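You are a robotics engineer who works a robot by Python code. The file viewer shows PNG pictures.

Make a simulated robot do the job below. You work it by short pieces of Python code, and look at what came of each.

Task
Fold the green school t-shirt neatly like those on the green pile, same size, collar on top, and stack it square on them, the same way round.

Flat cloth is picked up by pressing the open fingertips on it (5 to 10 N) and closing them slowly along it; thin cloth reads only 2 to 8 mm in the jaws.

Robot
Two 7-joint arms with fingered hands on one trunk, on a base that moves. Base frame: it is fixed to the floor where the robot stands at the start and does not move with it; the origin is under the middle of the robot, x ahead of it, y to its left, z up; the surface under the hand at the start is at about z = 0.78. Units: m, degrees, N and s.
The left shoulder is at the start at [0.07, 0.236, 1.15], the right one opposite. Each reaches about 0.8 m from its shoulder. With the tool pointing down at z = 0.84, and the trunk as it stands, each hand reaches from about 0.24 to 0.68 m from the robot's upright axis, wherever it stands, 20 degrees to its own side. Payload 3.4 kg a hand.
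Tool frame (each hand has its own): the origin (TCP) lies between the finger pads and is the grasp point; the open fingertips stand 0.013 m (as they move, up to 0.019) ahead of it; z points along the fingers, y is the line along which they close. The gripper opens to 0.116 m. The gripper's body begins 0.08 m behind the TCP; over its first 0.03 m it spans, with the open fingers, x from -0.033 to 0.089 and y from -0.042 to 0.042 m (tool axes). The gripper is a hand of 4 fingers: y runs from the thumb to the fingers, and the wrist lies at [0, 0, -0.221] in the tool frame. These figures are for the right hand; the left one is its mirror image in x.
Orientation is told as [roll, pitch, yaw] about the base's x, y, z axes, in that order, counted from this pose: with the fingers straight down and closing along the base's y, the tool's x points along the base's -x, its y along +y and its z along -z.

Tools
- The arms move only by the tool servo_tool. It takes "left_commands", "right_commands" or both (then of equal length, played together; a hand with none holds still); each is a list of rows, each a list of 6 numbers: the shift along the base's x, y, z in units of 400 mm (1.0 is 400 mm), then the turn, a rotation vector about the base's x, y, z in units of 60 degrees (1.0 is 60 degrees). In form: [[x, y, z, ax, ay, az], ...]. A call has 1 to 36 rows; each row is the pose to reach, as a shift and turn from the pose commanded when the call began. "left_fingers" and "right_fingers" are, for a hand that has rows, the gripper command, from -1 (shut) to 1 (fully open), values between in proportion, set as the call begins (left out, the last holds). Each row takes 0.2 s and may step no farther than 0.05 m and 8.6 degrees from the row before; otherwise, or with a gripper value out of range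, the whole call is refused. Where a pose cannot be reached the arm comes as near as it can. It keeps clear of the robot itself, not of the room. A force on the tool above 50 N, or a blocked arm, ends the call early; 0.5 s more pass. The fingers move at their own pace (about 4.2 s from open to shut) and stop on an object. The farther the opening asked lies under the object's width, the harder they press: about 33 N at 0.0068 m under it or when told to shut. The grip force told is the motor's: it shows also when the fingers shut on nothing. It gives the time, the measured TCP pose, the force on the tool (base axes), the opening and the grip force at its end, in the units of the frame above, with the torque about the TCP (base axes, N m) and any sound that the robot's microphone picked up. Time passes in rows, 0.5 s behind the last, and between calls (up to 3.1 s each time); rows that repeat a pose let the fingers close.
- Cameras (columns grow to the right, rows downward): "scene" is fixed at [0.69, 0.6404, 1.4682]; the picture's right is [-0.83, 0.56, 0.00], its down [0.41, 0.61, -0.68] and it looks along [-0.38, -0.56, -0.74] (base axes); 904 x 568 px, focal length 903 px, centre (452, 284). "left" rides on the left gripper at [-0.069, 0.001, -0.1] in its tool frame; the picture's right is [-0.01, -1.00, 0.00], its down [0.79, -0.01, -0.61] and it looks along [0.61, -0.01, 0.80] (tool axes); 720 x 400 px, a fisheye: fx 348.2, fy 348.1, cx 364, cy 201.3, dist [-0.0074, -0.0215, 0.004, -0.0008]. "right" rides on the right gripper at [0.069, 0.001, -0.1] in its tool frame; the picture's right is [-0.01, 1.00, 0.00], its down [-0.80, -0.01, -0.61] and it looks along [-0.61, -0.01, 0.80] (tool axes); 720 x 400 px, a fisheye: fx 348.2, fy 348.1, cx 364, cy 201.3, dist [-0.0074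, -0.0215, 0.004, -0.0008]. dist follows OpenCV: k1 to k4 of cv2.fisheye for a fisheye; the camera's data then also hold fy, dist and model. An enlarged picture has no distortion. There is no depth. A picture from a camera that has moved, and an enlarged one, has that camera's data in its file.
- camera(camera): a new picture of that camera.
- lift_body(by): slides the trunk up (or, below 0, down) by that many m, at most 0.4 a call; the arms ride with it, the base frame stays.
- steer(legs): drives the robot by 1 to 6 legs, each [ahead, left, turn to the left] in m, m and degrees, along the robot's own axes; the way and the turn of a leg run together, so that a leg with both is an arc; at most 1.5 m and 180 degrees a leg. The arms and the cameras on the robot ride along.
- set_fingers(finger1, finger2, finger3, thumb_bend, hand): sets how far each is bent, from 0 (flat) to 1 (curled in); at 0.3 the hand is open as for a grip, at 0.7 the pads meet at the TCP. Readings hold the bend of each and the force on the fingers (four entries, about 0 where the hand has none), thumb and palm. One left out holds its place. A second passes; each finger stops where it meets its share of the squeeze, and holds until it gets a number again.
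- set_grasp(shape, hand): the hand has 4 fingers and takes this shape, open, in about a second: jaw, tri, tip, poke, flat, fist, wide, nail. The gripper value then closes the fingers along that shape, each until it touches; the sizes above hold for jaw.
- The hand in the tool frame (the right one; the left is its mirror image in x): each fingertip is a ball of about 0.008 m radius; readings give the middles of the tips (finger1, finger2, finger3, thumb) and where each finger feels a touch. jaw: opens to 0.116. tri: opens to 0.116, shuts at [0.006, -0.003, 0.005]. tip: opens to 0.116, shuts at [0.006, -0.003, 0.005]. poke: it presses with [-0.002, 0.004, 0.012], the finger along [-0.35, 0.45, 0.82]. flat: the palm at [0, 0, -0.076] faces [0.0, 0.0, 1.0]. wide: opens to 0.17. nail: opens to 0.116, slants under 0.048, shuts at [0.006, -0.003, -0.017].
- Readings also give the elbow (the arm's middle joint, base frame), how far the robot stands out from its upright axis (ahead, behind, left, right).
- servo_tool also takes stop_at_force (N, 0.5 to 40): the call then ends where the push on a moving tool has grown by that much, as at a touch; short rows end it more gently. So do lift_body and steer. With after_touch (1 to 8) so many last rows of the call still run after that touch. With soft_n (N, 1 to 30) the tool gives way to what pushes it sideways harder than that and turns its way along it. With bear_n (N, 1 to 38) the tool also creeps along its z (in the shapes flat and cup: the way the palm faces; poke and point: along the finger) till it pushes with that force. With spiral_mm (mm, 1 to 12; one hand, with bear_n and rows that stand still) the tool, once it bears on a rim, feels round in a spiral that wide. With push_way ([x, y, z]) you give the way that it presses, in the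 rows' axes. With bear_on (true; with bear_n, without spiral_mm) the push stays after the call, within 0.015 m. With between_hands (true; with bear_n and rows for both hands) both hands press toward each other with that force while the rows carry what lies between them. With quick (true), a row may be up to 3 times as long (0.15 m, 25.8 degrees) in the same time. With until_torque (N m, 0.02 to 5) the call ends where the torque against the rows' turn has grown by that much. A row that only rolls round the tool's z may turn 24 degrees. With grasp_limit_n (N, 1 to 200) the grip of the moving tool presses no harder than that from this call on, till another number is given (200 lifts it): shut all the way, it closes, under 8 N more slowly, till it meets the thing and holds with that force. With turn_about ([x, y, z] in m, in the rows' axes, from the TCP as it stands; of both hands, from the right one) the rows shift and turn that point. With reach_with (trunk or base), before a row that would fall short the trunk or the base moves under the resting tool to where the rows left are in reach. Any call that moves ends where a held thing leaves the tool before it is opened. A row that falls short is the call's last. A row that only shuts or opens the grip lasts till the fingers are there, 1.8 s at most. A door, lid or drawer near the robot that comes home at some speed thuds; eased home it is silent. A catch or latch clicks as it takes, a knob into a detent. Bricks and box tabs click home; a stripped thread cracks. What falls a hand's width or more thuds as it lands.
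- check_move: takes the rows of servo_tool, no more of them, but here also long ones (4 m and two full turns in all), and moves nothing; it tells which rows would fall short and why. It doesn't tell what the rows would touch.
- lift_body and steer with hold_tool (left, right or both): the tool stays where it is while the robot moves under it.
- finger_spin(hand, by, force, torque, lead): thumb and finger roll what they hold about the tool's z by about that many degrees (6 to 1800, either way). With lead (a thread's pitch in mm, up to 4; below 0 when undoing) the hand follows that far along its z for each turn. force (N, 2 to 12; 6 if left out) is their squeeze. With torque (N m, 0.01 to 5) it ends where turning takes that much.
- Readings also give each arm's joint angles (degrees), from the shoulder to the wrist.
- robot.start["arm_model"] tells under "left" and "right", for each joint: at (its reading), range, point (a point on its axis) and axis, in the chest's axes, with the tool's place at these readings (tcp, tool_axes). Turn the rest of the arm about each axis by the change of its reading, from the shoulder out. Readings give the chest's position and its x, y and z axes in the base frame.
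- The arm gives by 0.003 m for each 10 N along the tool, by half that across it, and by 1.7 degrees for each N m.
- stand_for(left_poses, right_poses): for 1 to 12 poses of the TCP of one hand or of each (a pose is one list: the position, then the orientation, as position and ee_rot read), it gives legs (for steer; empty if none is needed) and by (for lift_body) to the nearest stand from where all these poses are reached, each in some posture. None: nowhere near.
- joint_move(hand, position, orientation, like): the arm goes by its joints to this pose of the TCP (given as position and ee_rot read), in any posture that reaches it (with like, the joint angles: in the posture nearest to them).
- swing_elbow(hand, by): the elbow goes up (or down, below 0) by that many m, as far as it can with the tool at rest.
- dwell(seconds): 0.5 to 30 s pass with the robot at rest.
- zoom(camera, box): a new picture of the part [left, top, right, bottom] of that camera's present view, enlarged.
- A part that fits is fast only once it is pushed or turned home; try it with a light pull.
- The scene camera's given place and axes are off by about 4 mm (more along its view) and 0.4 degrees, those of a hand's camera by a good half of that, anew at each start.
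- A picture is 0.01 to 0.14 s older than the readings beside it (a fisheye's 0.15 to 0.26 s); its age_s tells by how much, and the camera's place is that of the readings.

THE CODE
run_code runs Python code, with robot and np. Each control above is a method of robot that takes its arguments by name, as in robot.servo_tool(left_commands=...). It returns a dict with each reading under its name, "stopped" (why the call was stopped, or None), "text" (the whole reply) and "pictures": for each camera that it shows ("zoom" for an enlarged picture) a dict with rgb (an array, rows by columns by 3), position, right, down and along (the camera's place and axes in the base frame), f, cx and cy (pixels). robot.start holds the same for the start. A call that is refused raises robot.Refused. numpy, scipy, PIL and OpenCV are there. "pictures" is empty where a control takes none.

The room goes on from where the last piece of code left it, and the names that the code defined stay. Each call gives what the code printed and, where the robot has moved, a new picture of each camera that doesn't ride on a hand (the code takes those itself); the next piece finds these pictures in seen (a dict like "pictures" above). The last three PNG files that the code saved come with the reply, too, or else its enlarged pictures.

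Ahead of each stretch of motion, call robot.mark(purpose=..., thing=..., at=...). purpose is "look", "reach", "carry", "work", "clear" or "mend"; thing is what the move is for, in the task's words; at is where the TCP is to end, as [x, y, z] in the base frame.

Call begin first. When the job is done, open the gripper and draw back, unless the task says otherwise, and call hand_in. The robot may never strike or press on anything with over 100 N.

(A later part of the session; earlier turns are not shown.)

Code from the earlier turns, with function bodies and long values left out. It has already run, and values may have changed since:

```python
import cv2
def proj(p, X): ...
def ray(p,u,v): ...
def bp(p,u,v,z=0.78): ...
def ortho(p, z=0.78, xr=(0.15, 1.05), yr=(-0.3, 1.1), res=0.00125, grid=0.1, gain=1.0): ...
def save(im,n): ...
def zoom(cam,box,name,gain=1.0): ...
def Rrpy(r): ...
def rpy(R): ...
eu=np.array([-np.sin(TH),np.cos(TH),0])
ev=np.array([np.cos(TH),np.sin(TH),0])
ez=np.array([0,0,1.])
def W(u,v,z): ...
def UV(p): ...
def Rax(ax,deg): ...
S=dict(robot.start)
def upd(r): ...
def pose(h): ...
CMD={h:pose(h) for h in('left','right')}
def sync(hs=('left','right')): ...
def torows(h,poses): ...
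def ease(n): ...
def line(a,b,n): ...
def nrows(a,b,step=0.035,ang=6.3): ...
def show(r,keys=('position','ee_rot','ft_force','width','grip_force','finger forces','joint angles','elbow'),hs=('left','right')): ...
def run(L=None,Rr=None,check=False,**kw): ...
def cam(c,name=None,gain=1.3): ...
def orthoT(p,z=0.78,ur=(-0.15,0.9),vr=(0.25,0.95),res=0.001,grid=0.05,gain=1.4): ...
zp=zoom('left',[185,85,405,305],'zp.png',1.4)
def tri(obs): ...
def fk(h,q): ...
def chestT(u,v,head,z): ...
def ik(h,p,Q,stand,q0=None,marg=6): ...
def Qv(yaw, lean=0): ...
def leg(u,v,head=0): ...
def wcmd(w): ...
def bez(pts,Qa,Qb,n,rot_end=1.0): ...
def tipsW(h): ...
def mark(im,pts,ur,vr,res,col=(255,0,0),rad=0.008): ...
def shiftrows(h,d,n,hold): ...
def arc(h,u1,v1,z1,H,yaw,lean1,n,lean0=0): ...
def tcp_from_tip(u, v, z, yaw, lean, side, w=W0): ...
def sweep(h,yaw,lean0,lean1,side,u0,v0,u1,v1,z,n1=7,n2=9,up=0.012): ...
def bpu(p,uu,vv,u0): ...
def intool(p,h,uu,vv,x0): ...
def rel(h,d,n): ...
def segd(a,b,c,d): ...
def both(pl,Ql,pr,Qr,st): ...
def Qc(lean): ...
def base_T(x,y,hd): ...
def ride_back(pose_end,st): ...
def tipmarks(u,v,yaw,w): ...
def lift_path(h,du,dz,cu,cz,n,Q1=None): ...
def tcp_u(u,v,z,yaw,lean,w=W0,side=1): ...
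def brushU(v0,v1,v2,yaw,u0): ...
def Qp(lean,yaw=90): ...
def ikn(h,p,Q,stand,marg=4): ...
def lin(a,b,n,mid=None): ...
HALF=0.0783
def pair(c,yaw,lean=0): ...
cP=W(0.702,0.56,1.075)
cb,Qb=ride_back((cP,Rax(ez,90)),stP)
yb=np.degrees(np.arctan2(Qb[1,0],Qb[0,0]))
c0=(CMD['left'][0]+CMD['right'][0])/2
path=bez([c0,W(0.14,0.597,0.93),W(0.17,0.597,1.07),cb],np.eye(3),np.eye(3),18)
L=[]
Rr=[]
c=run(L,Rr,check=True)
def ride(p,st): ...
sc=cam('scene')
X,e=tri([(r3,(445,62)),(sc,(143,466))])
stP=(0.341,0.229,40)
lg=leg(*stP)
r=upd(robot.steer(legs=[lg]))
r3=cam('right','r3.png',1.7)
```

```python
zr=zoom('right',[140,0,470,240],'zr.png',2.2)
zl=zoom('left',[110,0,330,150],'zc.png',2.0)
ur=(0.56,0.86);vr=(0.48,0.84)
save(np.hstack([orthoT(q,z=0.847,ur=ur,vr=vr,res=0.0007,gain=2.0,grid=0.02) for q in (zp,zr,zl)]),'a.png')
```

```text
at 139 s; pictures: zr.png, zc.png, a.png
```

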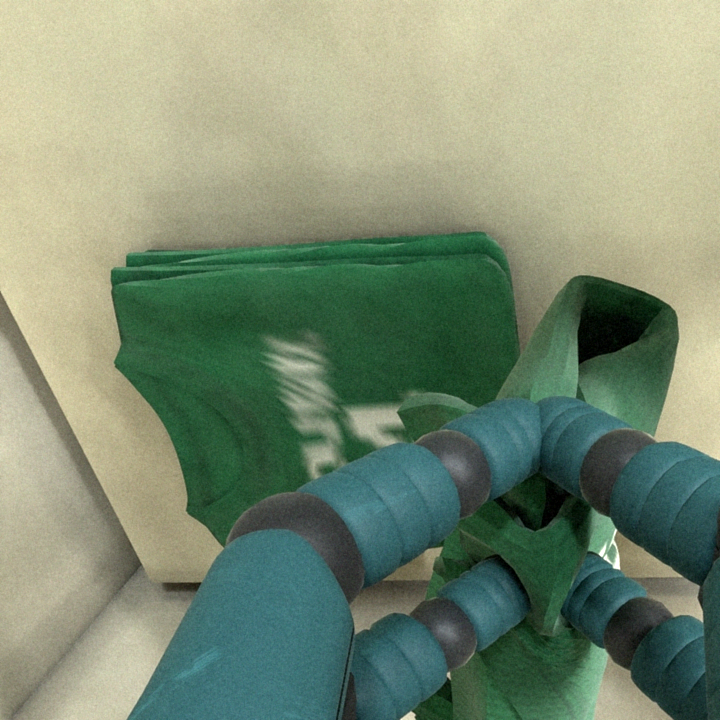

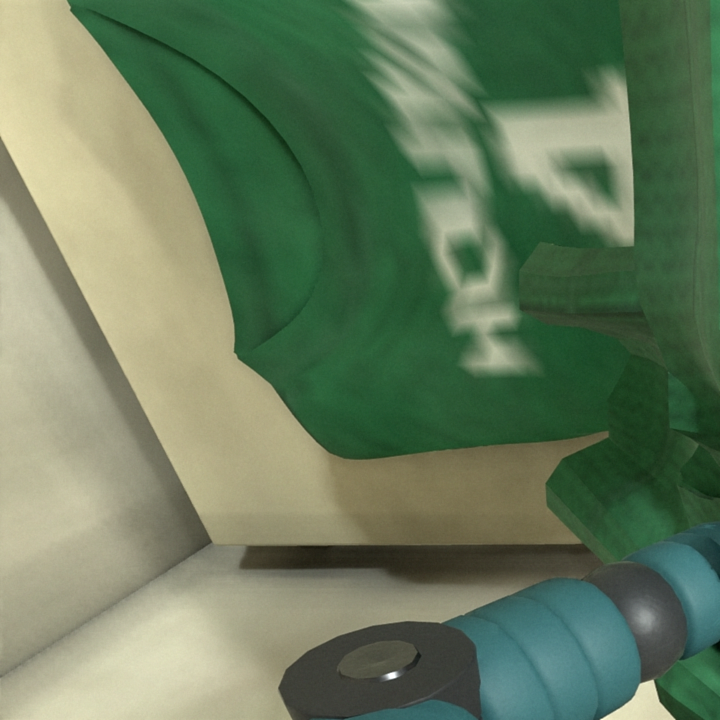

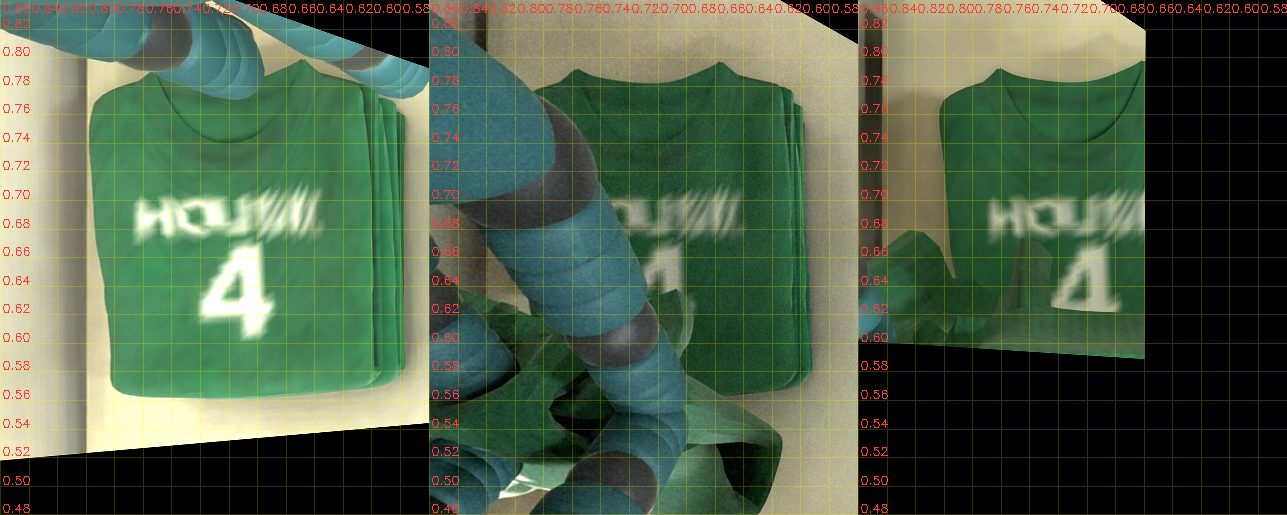

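```python
for nme,obs in dict(neckR=[(zp,(63,304)),(zr,(115,364)),(zl,(69,10))],neckL=[(zr,(187,513)),(zl,(236,353))],shR=[(zp,(77,215)),(zr,(112,287))],hemR_top=[(zp,(77,184)),(zr,(111,268))],four=[(zp,(402,378)),(zl,(490,105))],H=[(zp,(412,518)),(zl,(538,372))],foldR=[(zp,(632,205)),(zr,(500,262))]).items():
    X,e=tri(obs); print(nme,UV(X).round(4),np.round(e,4))
for z in(0.83,0.84,0.85): print(z,'left edge',UV(bp(zl,345,459,z)).round(3),UV(bp(zl,600,432,z)).round(3),UV(bp(zp,260,562,z)).round(3),UV(bp(zp,625,543,z)).round(3),'fold',UV(bp(zp,654,360,z)).round(3))
```

```text
neckR [0.66   0.8091 0.8301] [0.0009 0.0015 0.0011]
neckL [0.7622 0.7962 0.8407] [0. 0.]
shR [0.6187 0.7921 0.8278] [0.0004 0.0004]
hemR_top [0.6107 0.7945 0.8173] [0.0009 0.0009]
four [0.685  0.6685 0.8454] [0.001 0.001]
H [0.7693 0.672  0.8437] [0. 0.]
foldR [0.6081 0.5728 0.8353] [0.0003 0.0003]
0.83 left edge [0.809 0.774 0.83 ] [0.797 0.654 0.83 ] [0.816 0.757 0.83 ] [0.8   0.569 0.83 ] fold [0.685 0.56  0.83 ]
0.84 left edge [0.806 0.768 0.84 ] [0.794 0.651 0.84 ] [0.805 0.752 0.84 ] [0.789 0.57  0.84 ] fold [0.678 0.561 0.84 ]
0.85 left edge [0.803 0.762 0.85 ] [0.792 0.649 0.85 ] [0.794 0.747 0.85 ] [0.779 0.571 0.85 ] fold [0.671 0.562 0.85 ]
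at 139 s; pictures: none, as the robot has not moved
```

```python
def pairpath(keys,n):
    K=np.array(keys,float); d=np.r_[0,np.cumsum(np.linalg.norm(np.diff(K[:,:3],axis=0),axis=1))]; d/=d[-1]
    from scipy.interpolate import PchipInterpolator
    f=PchipInterpolator(d,K); L=[];Rr=[]
    for s in ease(n):
        k=f(min(s,1)); a,b=pair(W(*k[:3]),k[3],k[4]); L.append(a); Rr.append(b)
    return L,Rr
c0=UV((CMD['left'][0]+CMD['right'][0])/2); print(c0)
L,Rr=pairpath([(*c0,89.5,0),(0.703,0.598,1.052,90.5,2),(0.705,0.606,1.02,91,4),(0.706,0.635,0.992,91,9)],10)
for i in (3,6,9):
    st=(0.3465,0.2315,39.7,1.151); print(ikn('left',L[i][0],L[i][1],st)[2].round(3))
c=run(L,Rr,check=True)
if 'every row is in reach' in c['text']:
    r=run(L,Rr); show(r,keys=('ee_rot','ft_force','width','joint angles')); print(UV(S['left_elbow']))
    r3=cam('right','r3.png',2.0); l3=cam('left','l3.png',1.7)
    zr=zoom('right',[200,0,520,240],'zr.png',2.4)
```

```text
[0.69472924 0.56568324 1.0734    ]
[0.783 0.288 1.232]
[0.789 0.286 1.215]
[0.786 0.294 1.207]
every row is in reach
left fingertips at the last pose, as now bent (base frame): [[0.544, 0.84, 0.992], [0.532, 0.876, 0.988], [0.524, 0.875, 0.986], [0.525, 0.839, 0.989]]
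right fingertips at the last pose, as now bent (base frame): [[0.548, 0.682, 0.986], [0.535, 0.719, 0.987], [0.553, 0.721, 0.992], [0.556, 0.683, 0.988]]
t 141.2 stopped None base [0.1861, 0.3764, 46.9] chest [0.1877, 0.3736, 1.1517] out [0.64, 0.26, 0.37, 0.36]
left uvz [0.7838 0.6338 0.9924] {'ee_rot': [8.9, 0.1, -82.0], 'ft_force': [-0.9, -0.4, -0.4], 'width': 0.0063, 'joint angles': [104.5, 19.6, -102.3, 67.5, 104.0, -79.7, 7.5]}
right uvz [0.6271 0.6361 0.9917] {'ee_rot': [-9.0, -0.2, 98.1], 'ft_force': [-0.2, -0.1, 0.4], 'width': 0.0, 'joint angles': [97.0, 18.8, -87.9, 89.4, 87.8, -97.2, -71.1]}
[0.78661906 0.29189116 1.213     ]
at 142 s; pictures: scene, r3.png, l3.png, zr.png
```

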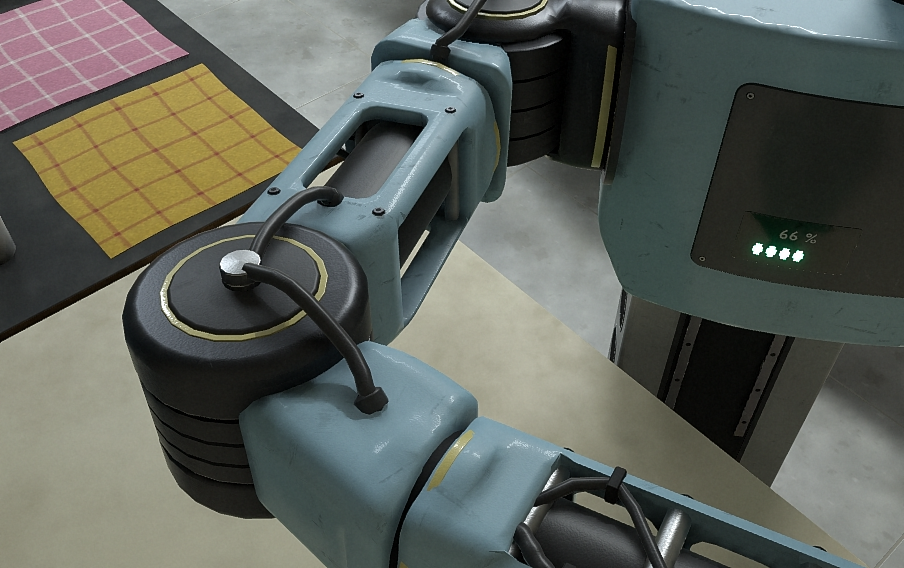

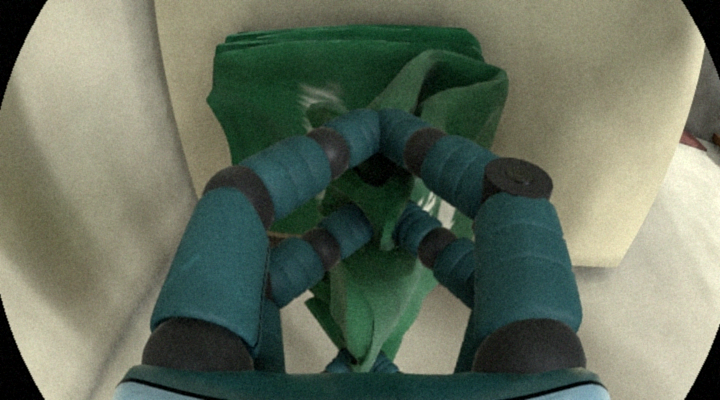

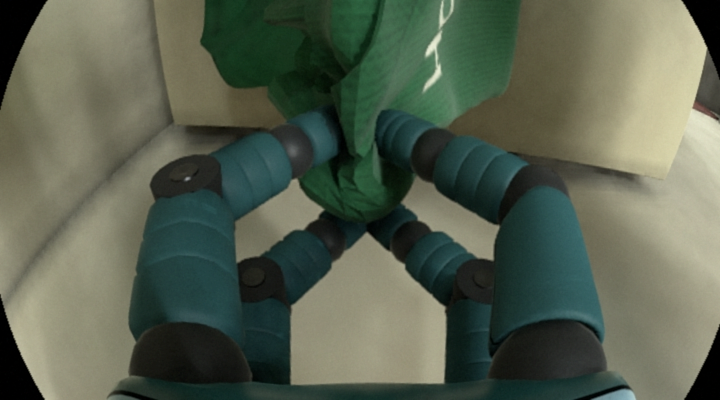

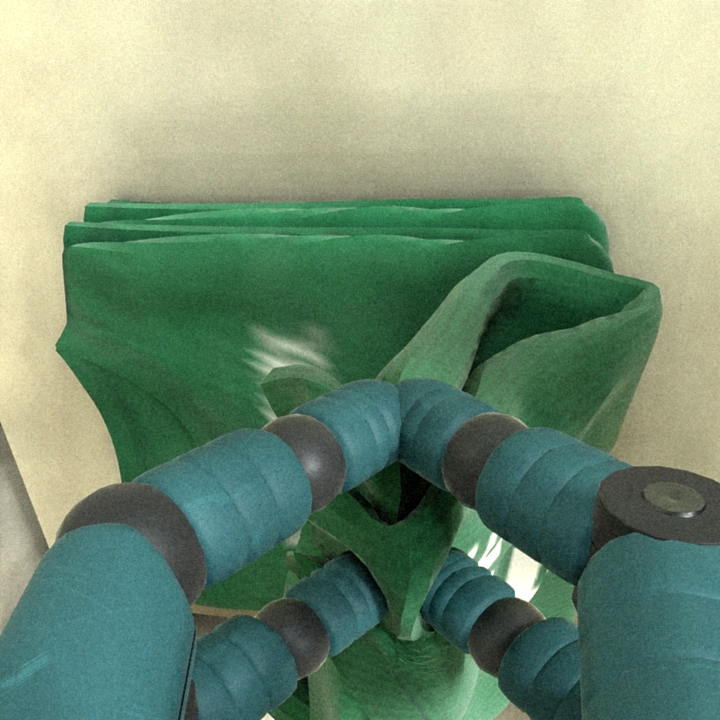

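```python
for z in(0.845,0.855,0.865): print(z,'R corner',UV(bp(zr,660,292,z)).round(3),'R side',UV(bp(zr,510,253,z)).round(3),'L corner',UV(bp(l3,509,90,z)).round(3),'fold mid',UV(bp(l3,519,10,z)).round(3))
```

```text
0.845 R corner [0.621 0.555 0.845] R side [0.61  0.609 0.845] L corner [0.788 0.55  0.845] fold mid [0.727 0.552 0.845]
0.855 R corner [0.619 0.557 0.855] R side [0.608 0.609 0.855] L corner [0.785 0.553 0.855] fold mid [0.727 0.555 0.855]
0.865 R corner [0.616 0.56  0.865] R side [0.606 0.61  0.865] L corner [0.782 0.556 0.865] fold mid [0.726 0.558 0.865]
at 142 s; pictures: none, as the robot has not moved
```

```python
L,Rr=pairpath([(0.706,0.635,0.992,91,9),(0.707,0.683,0.955,91,15),(0.708,0.720,0.915,91,21),(0.708,0.733,0.882,91,25)],9)
c=run(L,Rr,check=True)
if 'every row is in reach' in c['text']:
    r=run(L,Rr); show(r,keys=('ee_rot','ft_force','width','joint angles')); print(UV(S['left_elbow']))
    r3=cam('right','r3.png',2.0); l3=cam('left','l3.png',1.7)
    zr=zoom('right',[230,0,620,300],'zr.png',2.4)
```

```text
every row is in reach
left fingertips at the last pose, as now bent (base frame): [[0.641, 0.854, 0.885], [0.63, 0.891, 0.879], [0.622, 0.89, 0.875], [0.624, 0.854, 0.878]]
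right fingertips at the last pose, as now bent (base frame): [[0.647, 0.697, 0.874], [0.634, 0.733, 0.873], [0.651, 0.736, 0.882], [0.655, 0.698, 0.878]]
t 144.3 stopped None base [0.1861, 0.3764, 46.9] chest [0.188, 0.3735, 1.1515] out [0.71, 0.26, 0.32, 0.37]
left uvz [0.7854 0.7323 0.8825] {'ee_rot': [24.7, 0.2, -82.0], 'ft_force': [-1.7, -1.3, -0.8], 'width': 0.0065, 'joint angles': [88.8, 8.1, -103.4, 48.7, 97.3, -54.2, 1.4]}
right uvz [0.629  0.7353 0.8822] {'ee_rot': [-24.7, -0.1, 98.1], 'ft_force': [0.2, -1.5, 1.4], 'width': 0.0, 'joint angles': [89.9, 19.3, -101.6, 83.2, 66.9, -84.5, -73.7]}
[0.75468275 0.33724612 1.139     ]
at 145 s; pictures: scene, r3.png, l3.png, zr.png
```

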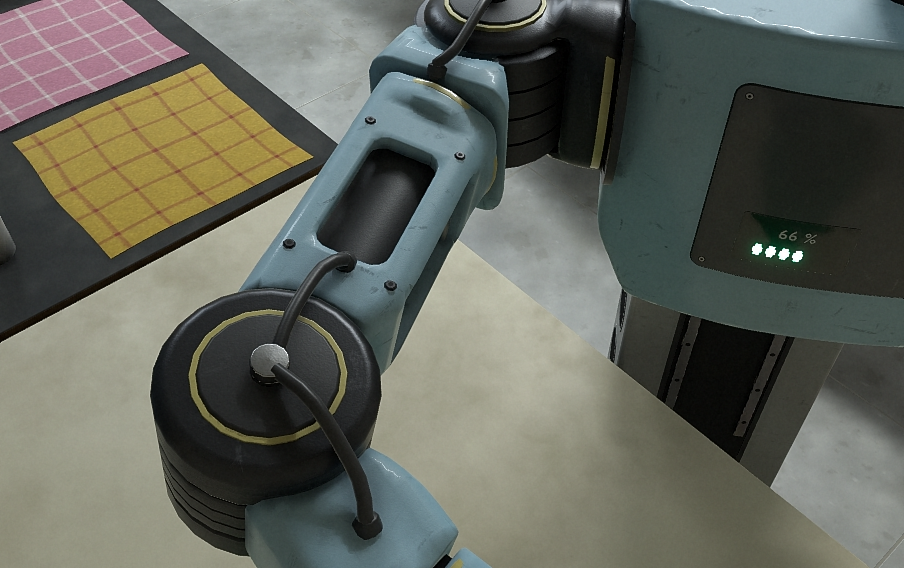

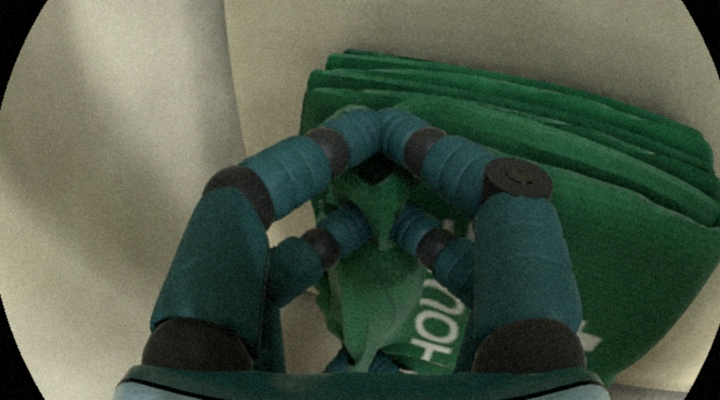

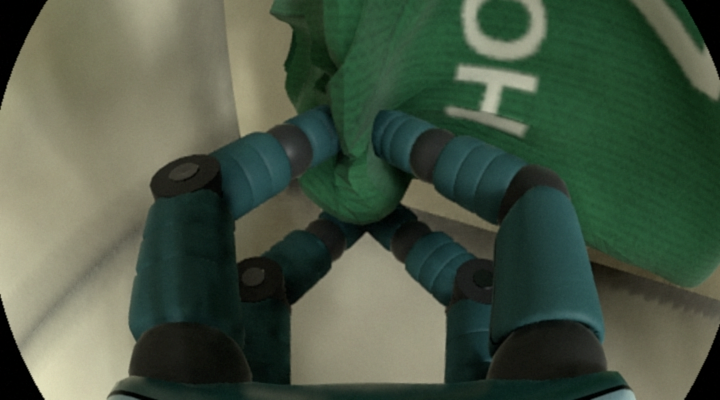

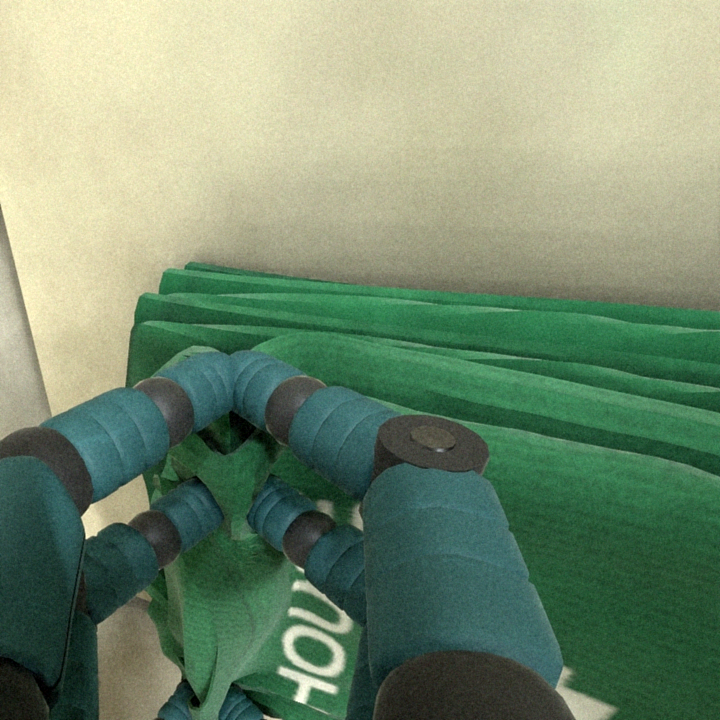

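```python
zr=zoom('right',[560,90,720,300],'zr.png',2.4)
zl=zoom('left',[560,60,720,320],'zc.png',2.0)
ur=(0.56,0.86);vr=(0.48,0.84)
save(np.hstack([orthoT(q,z=0.86,ur=ur,vr=vr,res=0.0007,gain=2.0,grid=0.02) for q in (r3,zr,zl)]),'a.png')
```

```text
at 149 s; pictures: zr.png, zc.png, a.png
```

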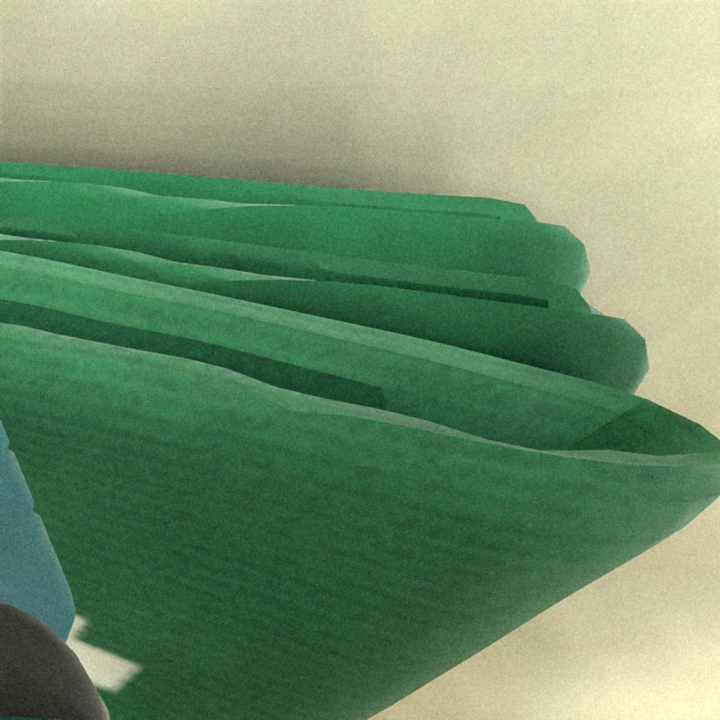

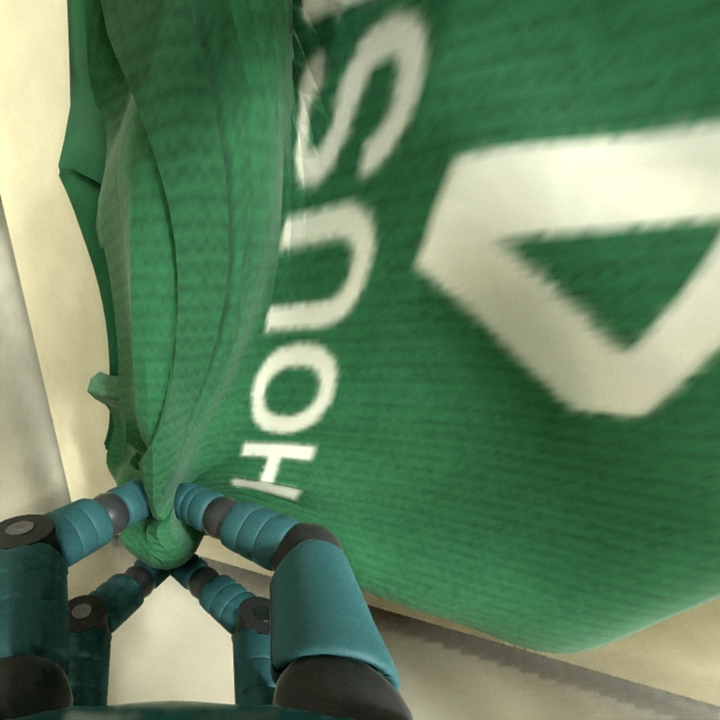

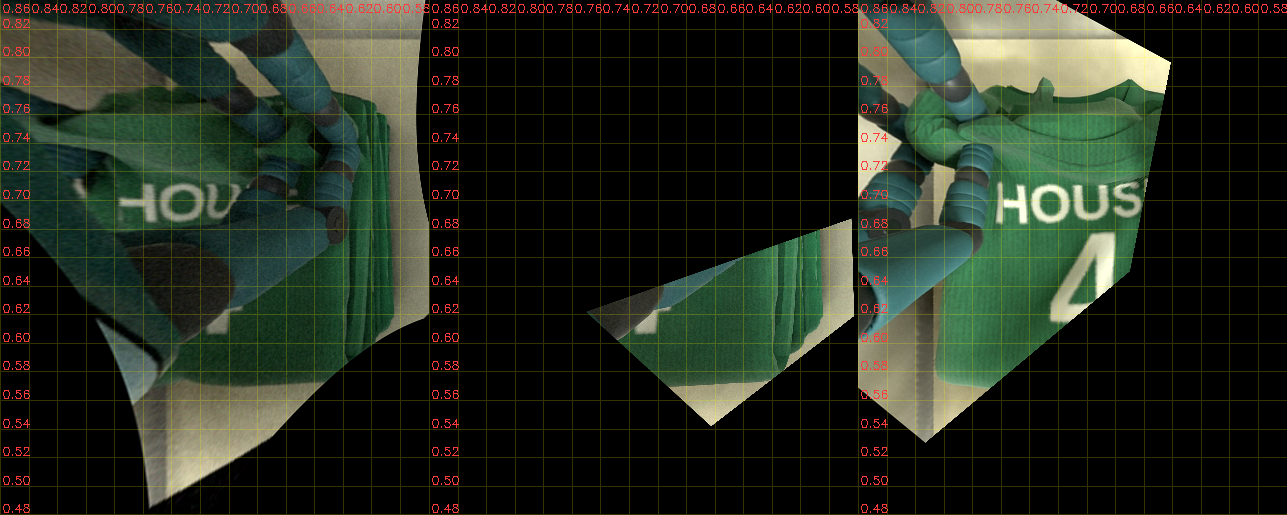

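```python
L=rel('left',0.006*ez+0.020*ev,7); Rr=rel('right',0.006*ez+0.020*ev,7)
c=run(L,Rr,check=True)
if 'every row is in reach' in c['text']:
    robot.mark(purpose='clear',thing='folded green t-shirt on the pile',at=L[-1][0].tolist())
    r=run(L,Rr,left_fingers=wcmd(0.045),right_fingers=wcmd(0.045)); show(r,keys=('ee_rot','ft_force','width','joint angles'))
    for h in('left','right'): print(h,[UV(t).round(3) for t in tipsW(h)])
    r3=cam('right','r3.png',2.2); l3=cam('left','l3.png',1.9)
    zr=zoom('right',[220,40,520,380],'zr.png',2.6)
```

```text
every row is in reach
left fingertips at the last pose, as now bent (base frame): [[0.662, 0.857, 0.891], [0.65, 0.893, 0.885], [0.642, 0.892, 0.881], [0.644, 0.856, 0.884]]
right fingertips at the last pose, as now bent (base frame): [[0.667, 0.699, 0.88], [0.655, 0.736, 0.88], [0.67, 0.738, 0.888], [0.674, 0.7, 0.884]]
t 155.2 stopped None base [0.1861, 0.3764, 46.9] chest [0.188, 0.3734, 1.1515] out [0.73, 0.26, 0.29, 0.37]
left uvz [0.7855 0.7516 0.8878] {'ee_rot': [24.7, 0.1, -82.0], 'ft_force': [-1.7, -0.8, -0.6], 'width': 0.0445, 'joint angles': [87.3, 1.0, -100.9, 36.0, 99.1, -56.5, -4.8]}
right uvz [0.6297 0.7548 0.8876] {'ee_rot': [-24.7, -0.1, 98.1], 'ft_force': [-0.3, -1.7, 0.9], 'width': 0.0456, 'joint angles': [90.2, 19.8, -101.1, 80.3, 67.3, -83.7, -77.2]}
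left [array([0.767, 0.782, 0.895]), array([0.805, 0.782, 0.896]), array([0.803, 0.727, 0.871]), array([0.766, 0.726, 0.871])]
right [array([0.611, 0.731, 0.87 ]), array([0.648, 0.728, 0.87 ]), array([0.649, 0.784, 0.897]), array([0.611, 0.785, 0.897])]
at 155 s; pictures: scene, r3.png, l3.png, zr.png
```

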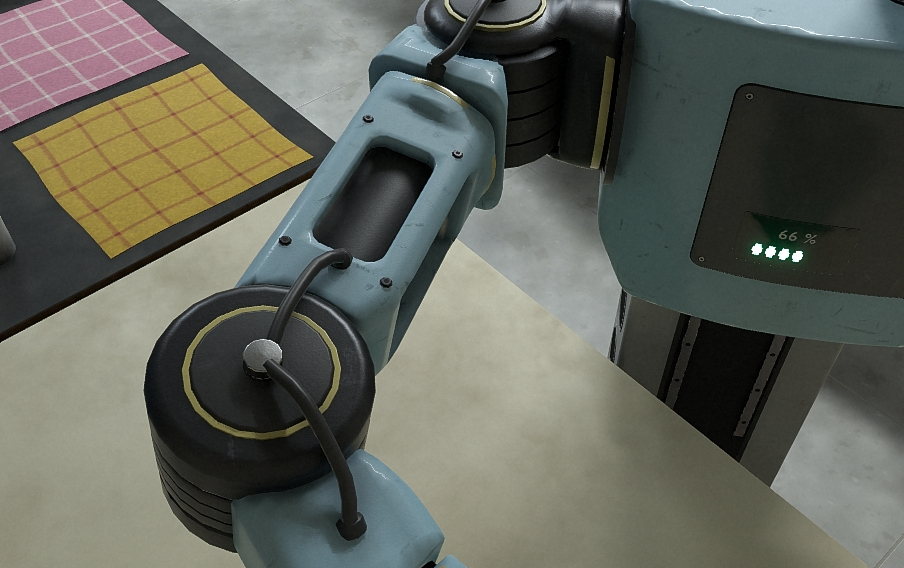

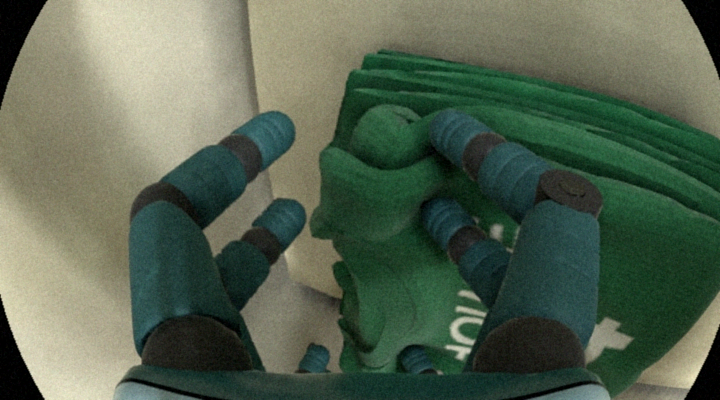

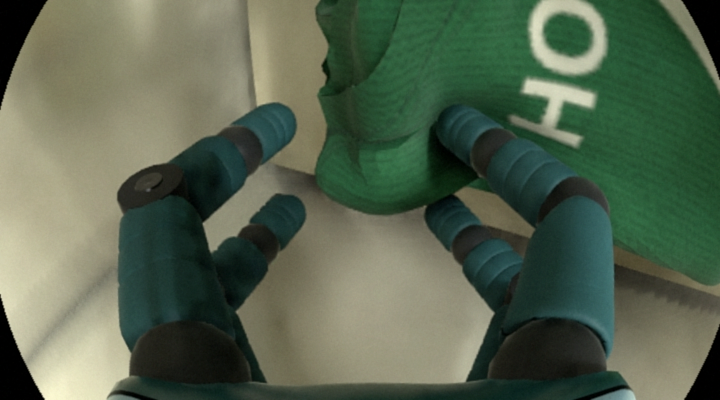

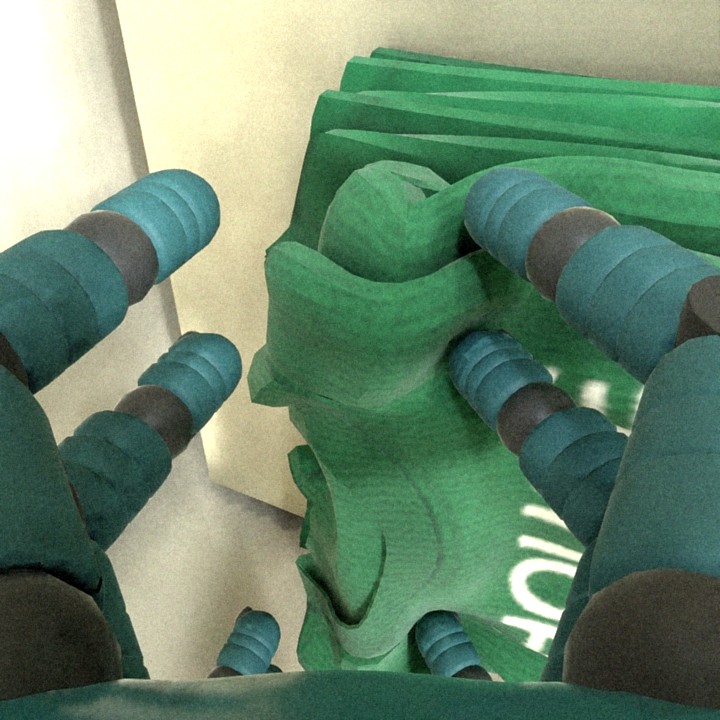

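```python
Lh=(W(0.778,0.745,0.955),Qp(-22,-89)); Rh=(W(0.600,0.765,0.945),Qp(-10,91))
L=lin(CMD['left'],Lh,5,W(0.786,0.753,0.93)); Rr=lin(CMD['right'],Rh,5,W(0.63,0.757,0.93))
c=run(L,Rr,check=True)
if 'every row is in reach' in c['text']:
    robot.mark(purpose='clear',thing='folded green t-shirt on the pile',at=Lh[0].tolist())
    r=run(L,Rr); show(r,keys=('ee_rot','width','joint angles')); print(UV(S['left_elbow']))
    r3=cam('right','r3.png',2.2); l3=cam('left')
    zr=zoom('right',[290,80,530,330],'zr.png',2.6)
    zl=zoom('left',[280,0,560,220],'zc.png',2.2)
```

```text
every row is in reach
left fingertips at the last pose, as now bent (base frame): [[0.675, 0.85, 0.962], [0.669, 0.888, 0.962], [0.613, 0.88, 0.939], [0.619, 0.842, 0.939]]
right fingertips at the last pose, as now bent (base frame): [[0.659, 0.668, 0.935], [0.652, 0.705, 0.935], [0.712, 0.714, 0.946], [0.718, 0.676, 0.946]]
t 156.9 stopped None base [0.1861, 0.3764, 46.9] chest [0.1885, 0.3731, 1.1511] out [0.73, 0.26, 0.29, 0.4]
left uvz [0.7768 0.7455 0.9551] {'ee_rot': [22.2, -0.3, -82.0], 'width': 0.0443, 'joint angles': [94.6, 1.7, -99.3, 38.9, 101.2, -65.5, -2.5]}
right uvz [0.599  0.7652 0.9452] {'ee_rot': [-9.9, -0.2, 98.3], 'width': 0.0456, 'joint angles': [94.2, 27.7, -93.6, 78.4, 83.9, -88.7, -90.7]}
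[0.7300989  0.35631531 1.169     ]
at 157 s; pictures: scene, r3.png, zr.png, zc.png
```

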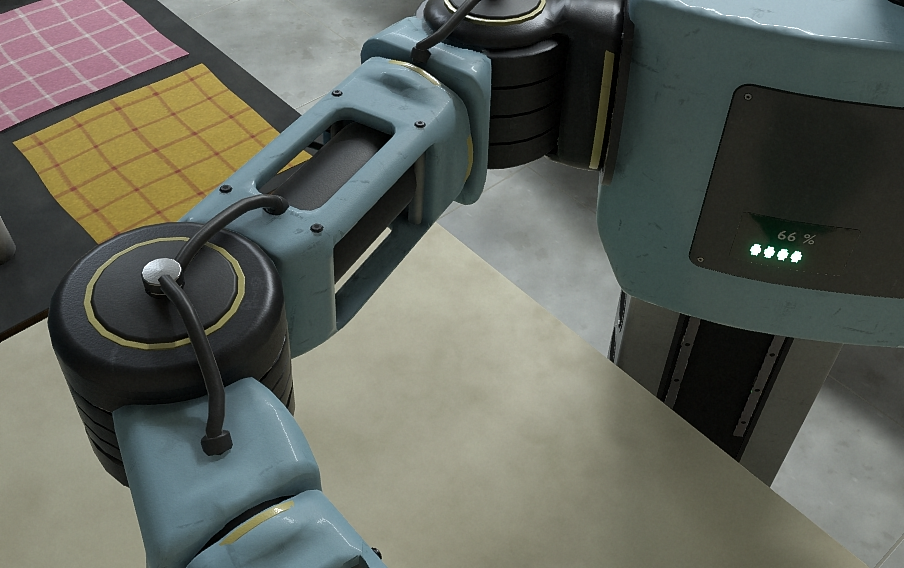

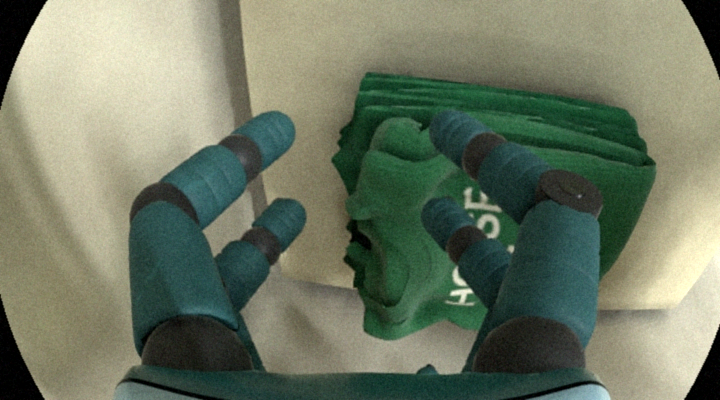

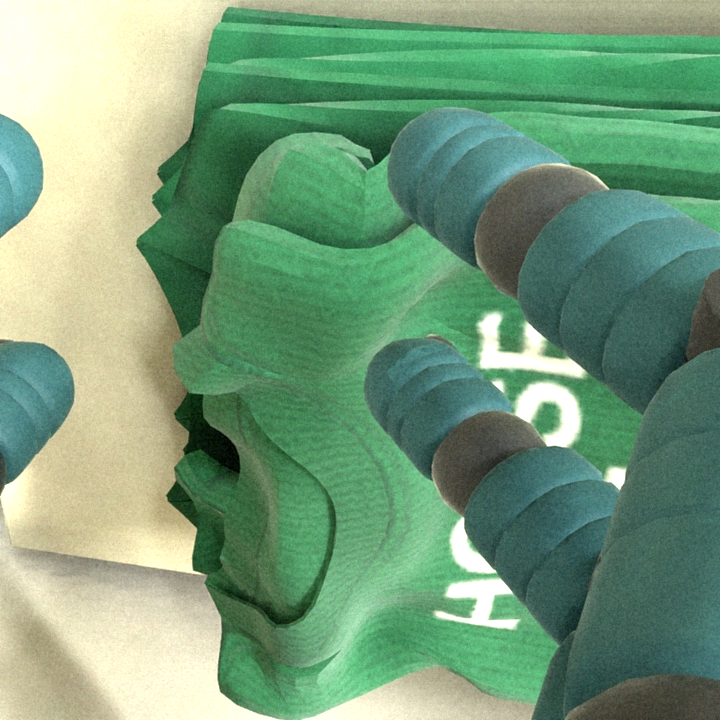

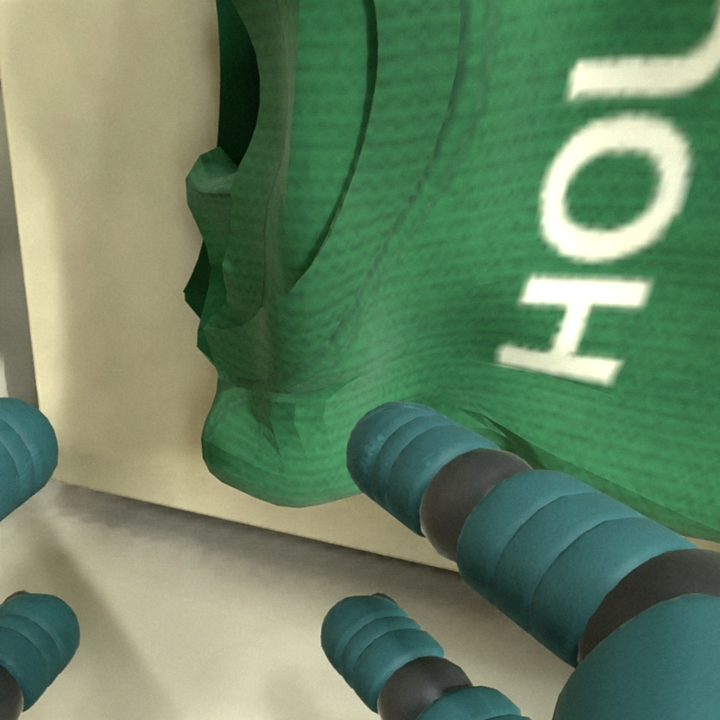

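```python
def Qs(roll,lean=0,yaw=90): return Rax(eu,lean)@Rax(ev,roll)@Qv(yaw)   # roll>0: hand body leans to -u
Rh=(W(0.565,0.785,0.872),Qs(32,-5))
Rr=lin(CMD['right'],Rh,7,W(0.565,0.78,0.93))
c=run(None,Rr,check=True)
if 'every row is in reach' in c['text']:
    robot.mark(purpose='mend',thing='folded green t-shirt, arched collar end',at=Rh[0].tolist())
    zr_old=zr
    r=run(None,Rr); show(r,keys=('ee_rot','width','joint angles'),hs=('right',))
    r3=cam('right','r3.png',2.2)
    zr=zoom('right',[300,130,520,330],'zr.png',2.8)
```

```text
every row is in reach
right fingertips at the last pose, as now bent (base frame): [[0.682, 0.642, 0.855], [0.675, 0.673, 0.875], [0.736, 0.68, 0.881], [0.742, 0.649, 0.861]]
t 159.4 stopped None base [0.1861, 0.3764, 46.9] chest [0.1886, 0.3724, 1.1511] out [0.73, 0.26, 0.29, 0.52]
right uvz [0.5644 0.7854 0.872 ] {'ee_rot': [-5.7, -31.8, 100.2], 'width': 0.0456, 'joint angles': [76.4, 56.6, -88.6, 99.3, 80.2, -49.1, -98.1]}
at 159 s; pictures: scene, r3.png, zr.png
```

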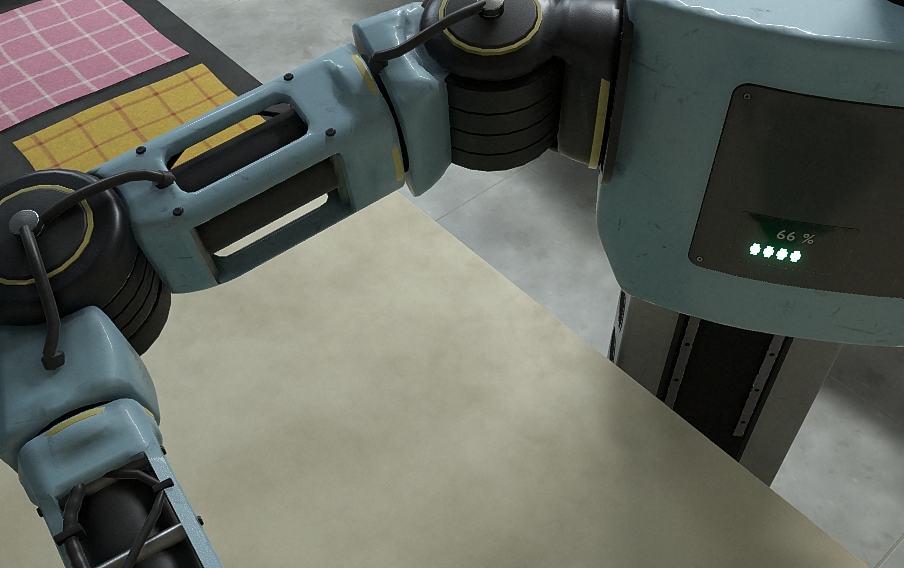

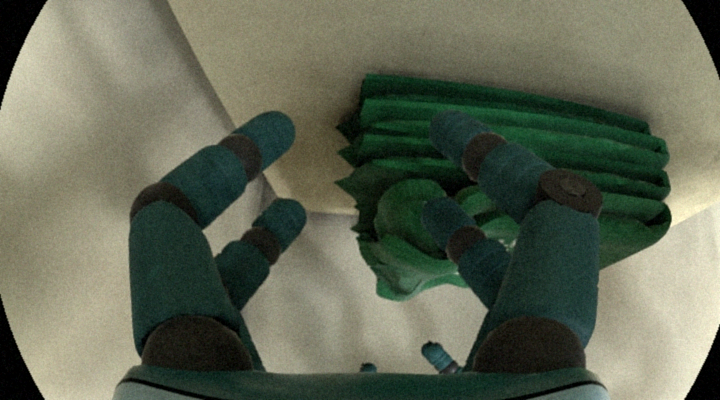

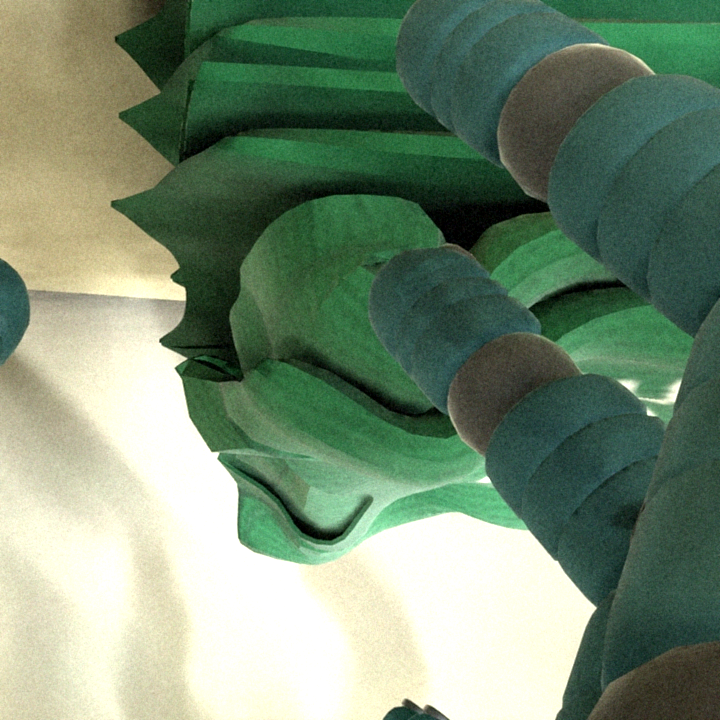

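```python
def epi(pa,uva,pb,zs):
    return [(z,UV(bp(pa,*uva,z=z)).round(3)[:2].tolist(),proj(pb,bp(pa,*uva,z=z)).round(0).tolist()) for z in zs]
zs=(0.835,0.845,0.855,0.865,0.875,0.885,0.895,0.905)
A=np.clip(zr_old['rgb']*2.8,0,255).astype(np.uint8).copy(); B=np.clip(zr['rgb']*3.2,0,255).astype(np.uint8).copy()
cols=[(255,0,0),(0,0,255),(255,255,0),(255,0,255),(0,255,255),(255,128,0),(255,255,255)]
for k,uv in enumerate([(372,162),(305,132),(236,215),(222,228),(174,352),(176,470),(275,624)]):
    cv2.circle(A,uv,4,cols[k],-1); e=epi(zr_old,uv,zr,zs); print(uv,[(z,a) for z,a,_ in e[::2]])
    for z,_,q in e: cv2.circle(B,(int(q[0]),int(q[1])),3 if z not in(0.835,0.875) else 5,cols[k],-1)
save(np.hstack([A,B]),'a.png')
zl2=zoom('left',[270,0,470,120],'zc.png',2.4)
```

```text
(372, 162) [(0.835, [0.628, 0.744]), (0.855, [0.618, 0.744]), (0.875, [0.609, 0.745]), (0.895, [0.6, 0.745])]
(305, 132) [(0.835, [0.621, 0.762]), (0.855, [0.612, 0.76]), (0.875, [0.604, 0.759]), (0.895, [0.595, 0.758])]
(236, 215) [(0.835, [0.647, 0.779]), (0.855, [0.636, 0.776]), (0.875, [0.624, 0.773]), (0.895, [0.613, 0.77])]
(222, 228) [(0.835, [0.651, 0.783]), (0.855, [0.64, 0.779]), (0.875, [0.628, 0.776]), (0.895, [0.616, 0.773])]
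(174, 352) [(0.835, [0.697, 0.797]), (0.855, [0.681, 0.793]), (0.875, [0.665, 0.788]), (0.895, [0.649, 0.783])]
(176, 470) [(0.835, [0.749, 0.798]), (0.855, [0.728, 0.793]), (0.875, [0.707, 0.788]), (0.895, [0.686, 0.784])]
(275, 624) [(0.835, [0.829, 0.759]), (0.855, [0.8, 0.758]), (0.875, [0.771, 0.757]), (0.895, [0.743, 0.756])]
at 159 s; pictures: a.png, zc.png
```

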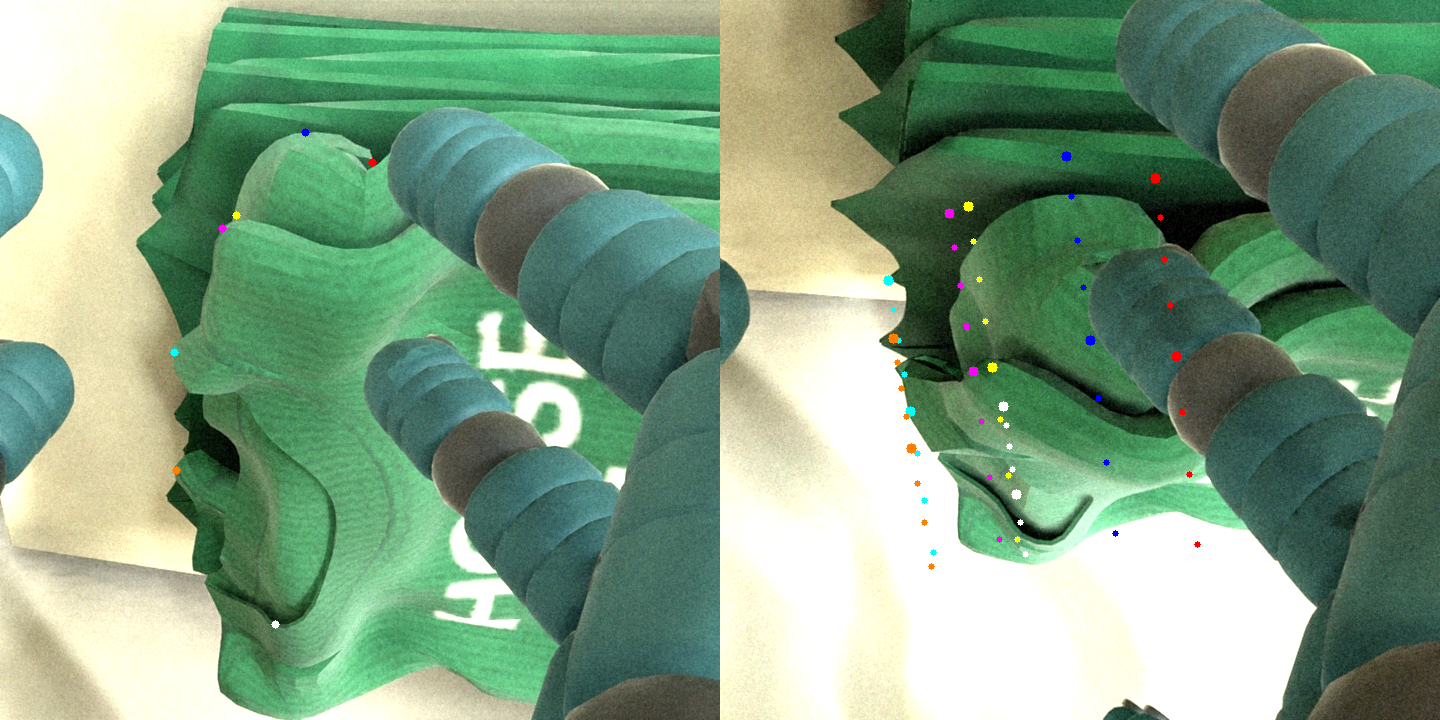

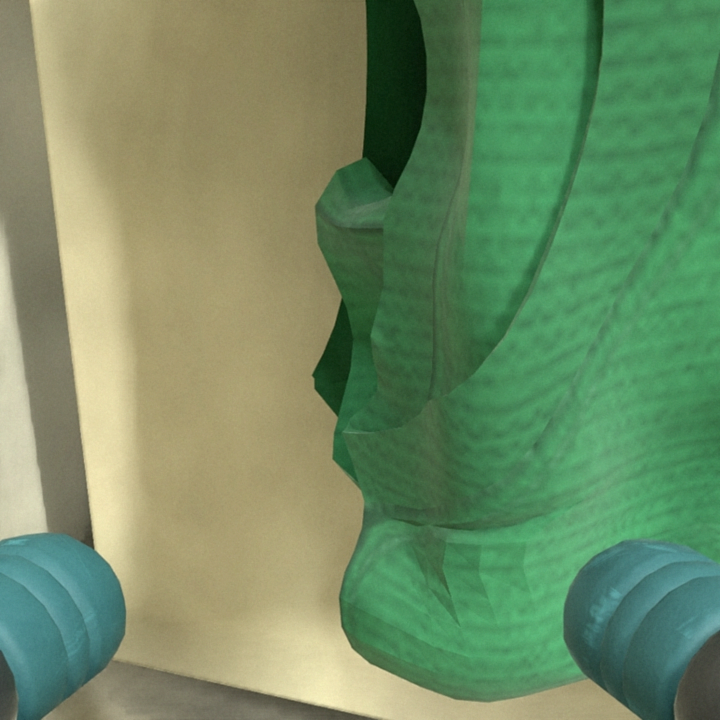

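```python
def pinch_pose(u,v,z,Q,x): return (W(u,v,z)-Q@np.array([x,0,0.005]),Q)
Qr=Qs(34,0)
Rh=pinch_pose(0.621,0.763,0.849,Qr,-0.019); print(UV(Rh[0]))
Rr=lin(CMD['right'],Rh,5,W(0.578,0.763,0.856))
c=run(None,Rr,check=True)
if 'every row is in reach' in c['text']:
    robot.mark(purpose='mend',thing='folded green t-shirt, hooked hem corner',at=Rh[0].tolist())
    r=run(None,Rr); show(r,keys=('ee_rot','ft_force','width'),hs=('right',)); print([UV(t).round(3) for t in tipsW('right')])
    zr=zoom('right',[260,110,500,330],'zr.png',3.0)
```

```text
[0.60245232 0.763      0.84252052]
every row is in reach
right fingertips at the last pose, as now bent (base frame): [[0.654, 0.676, 0.828], [0.649, 0.707, 0.849], [0.71, 0.715, 0.85], [0.714, 0.683, 0.828]]
t 160.9 stopped None base [0.1861, 0.3764, 46.9] chest [0.1883, 0.3722, 1.1507] out [0.72, 0.26, 0.29, 0.49]
right uvz [0.6021 0.7633 0.8435] {'ee_rot': [0.4, -34.1, 96.9], 'ft_force': [0.2, -0.1, 2.2], 'width': 0.0456}
[array([0.59 , 0.734, 0.829]), array([0.62 , 0.734, 0.851]), array([0.62 , 0.794, 0.85 ]), array([0.588, 0.794, 0.83 ])]
at 161 s; pictures: scene, zr.png
```

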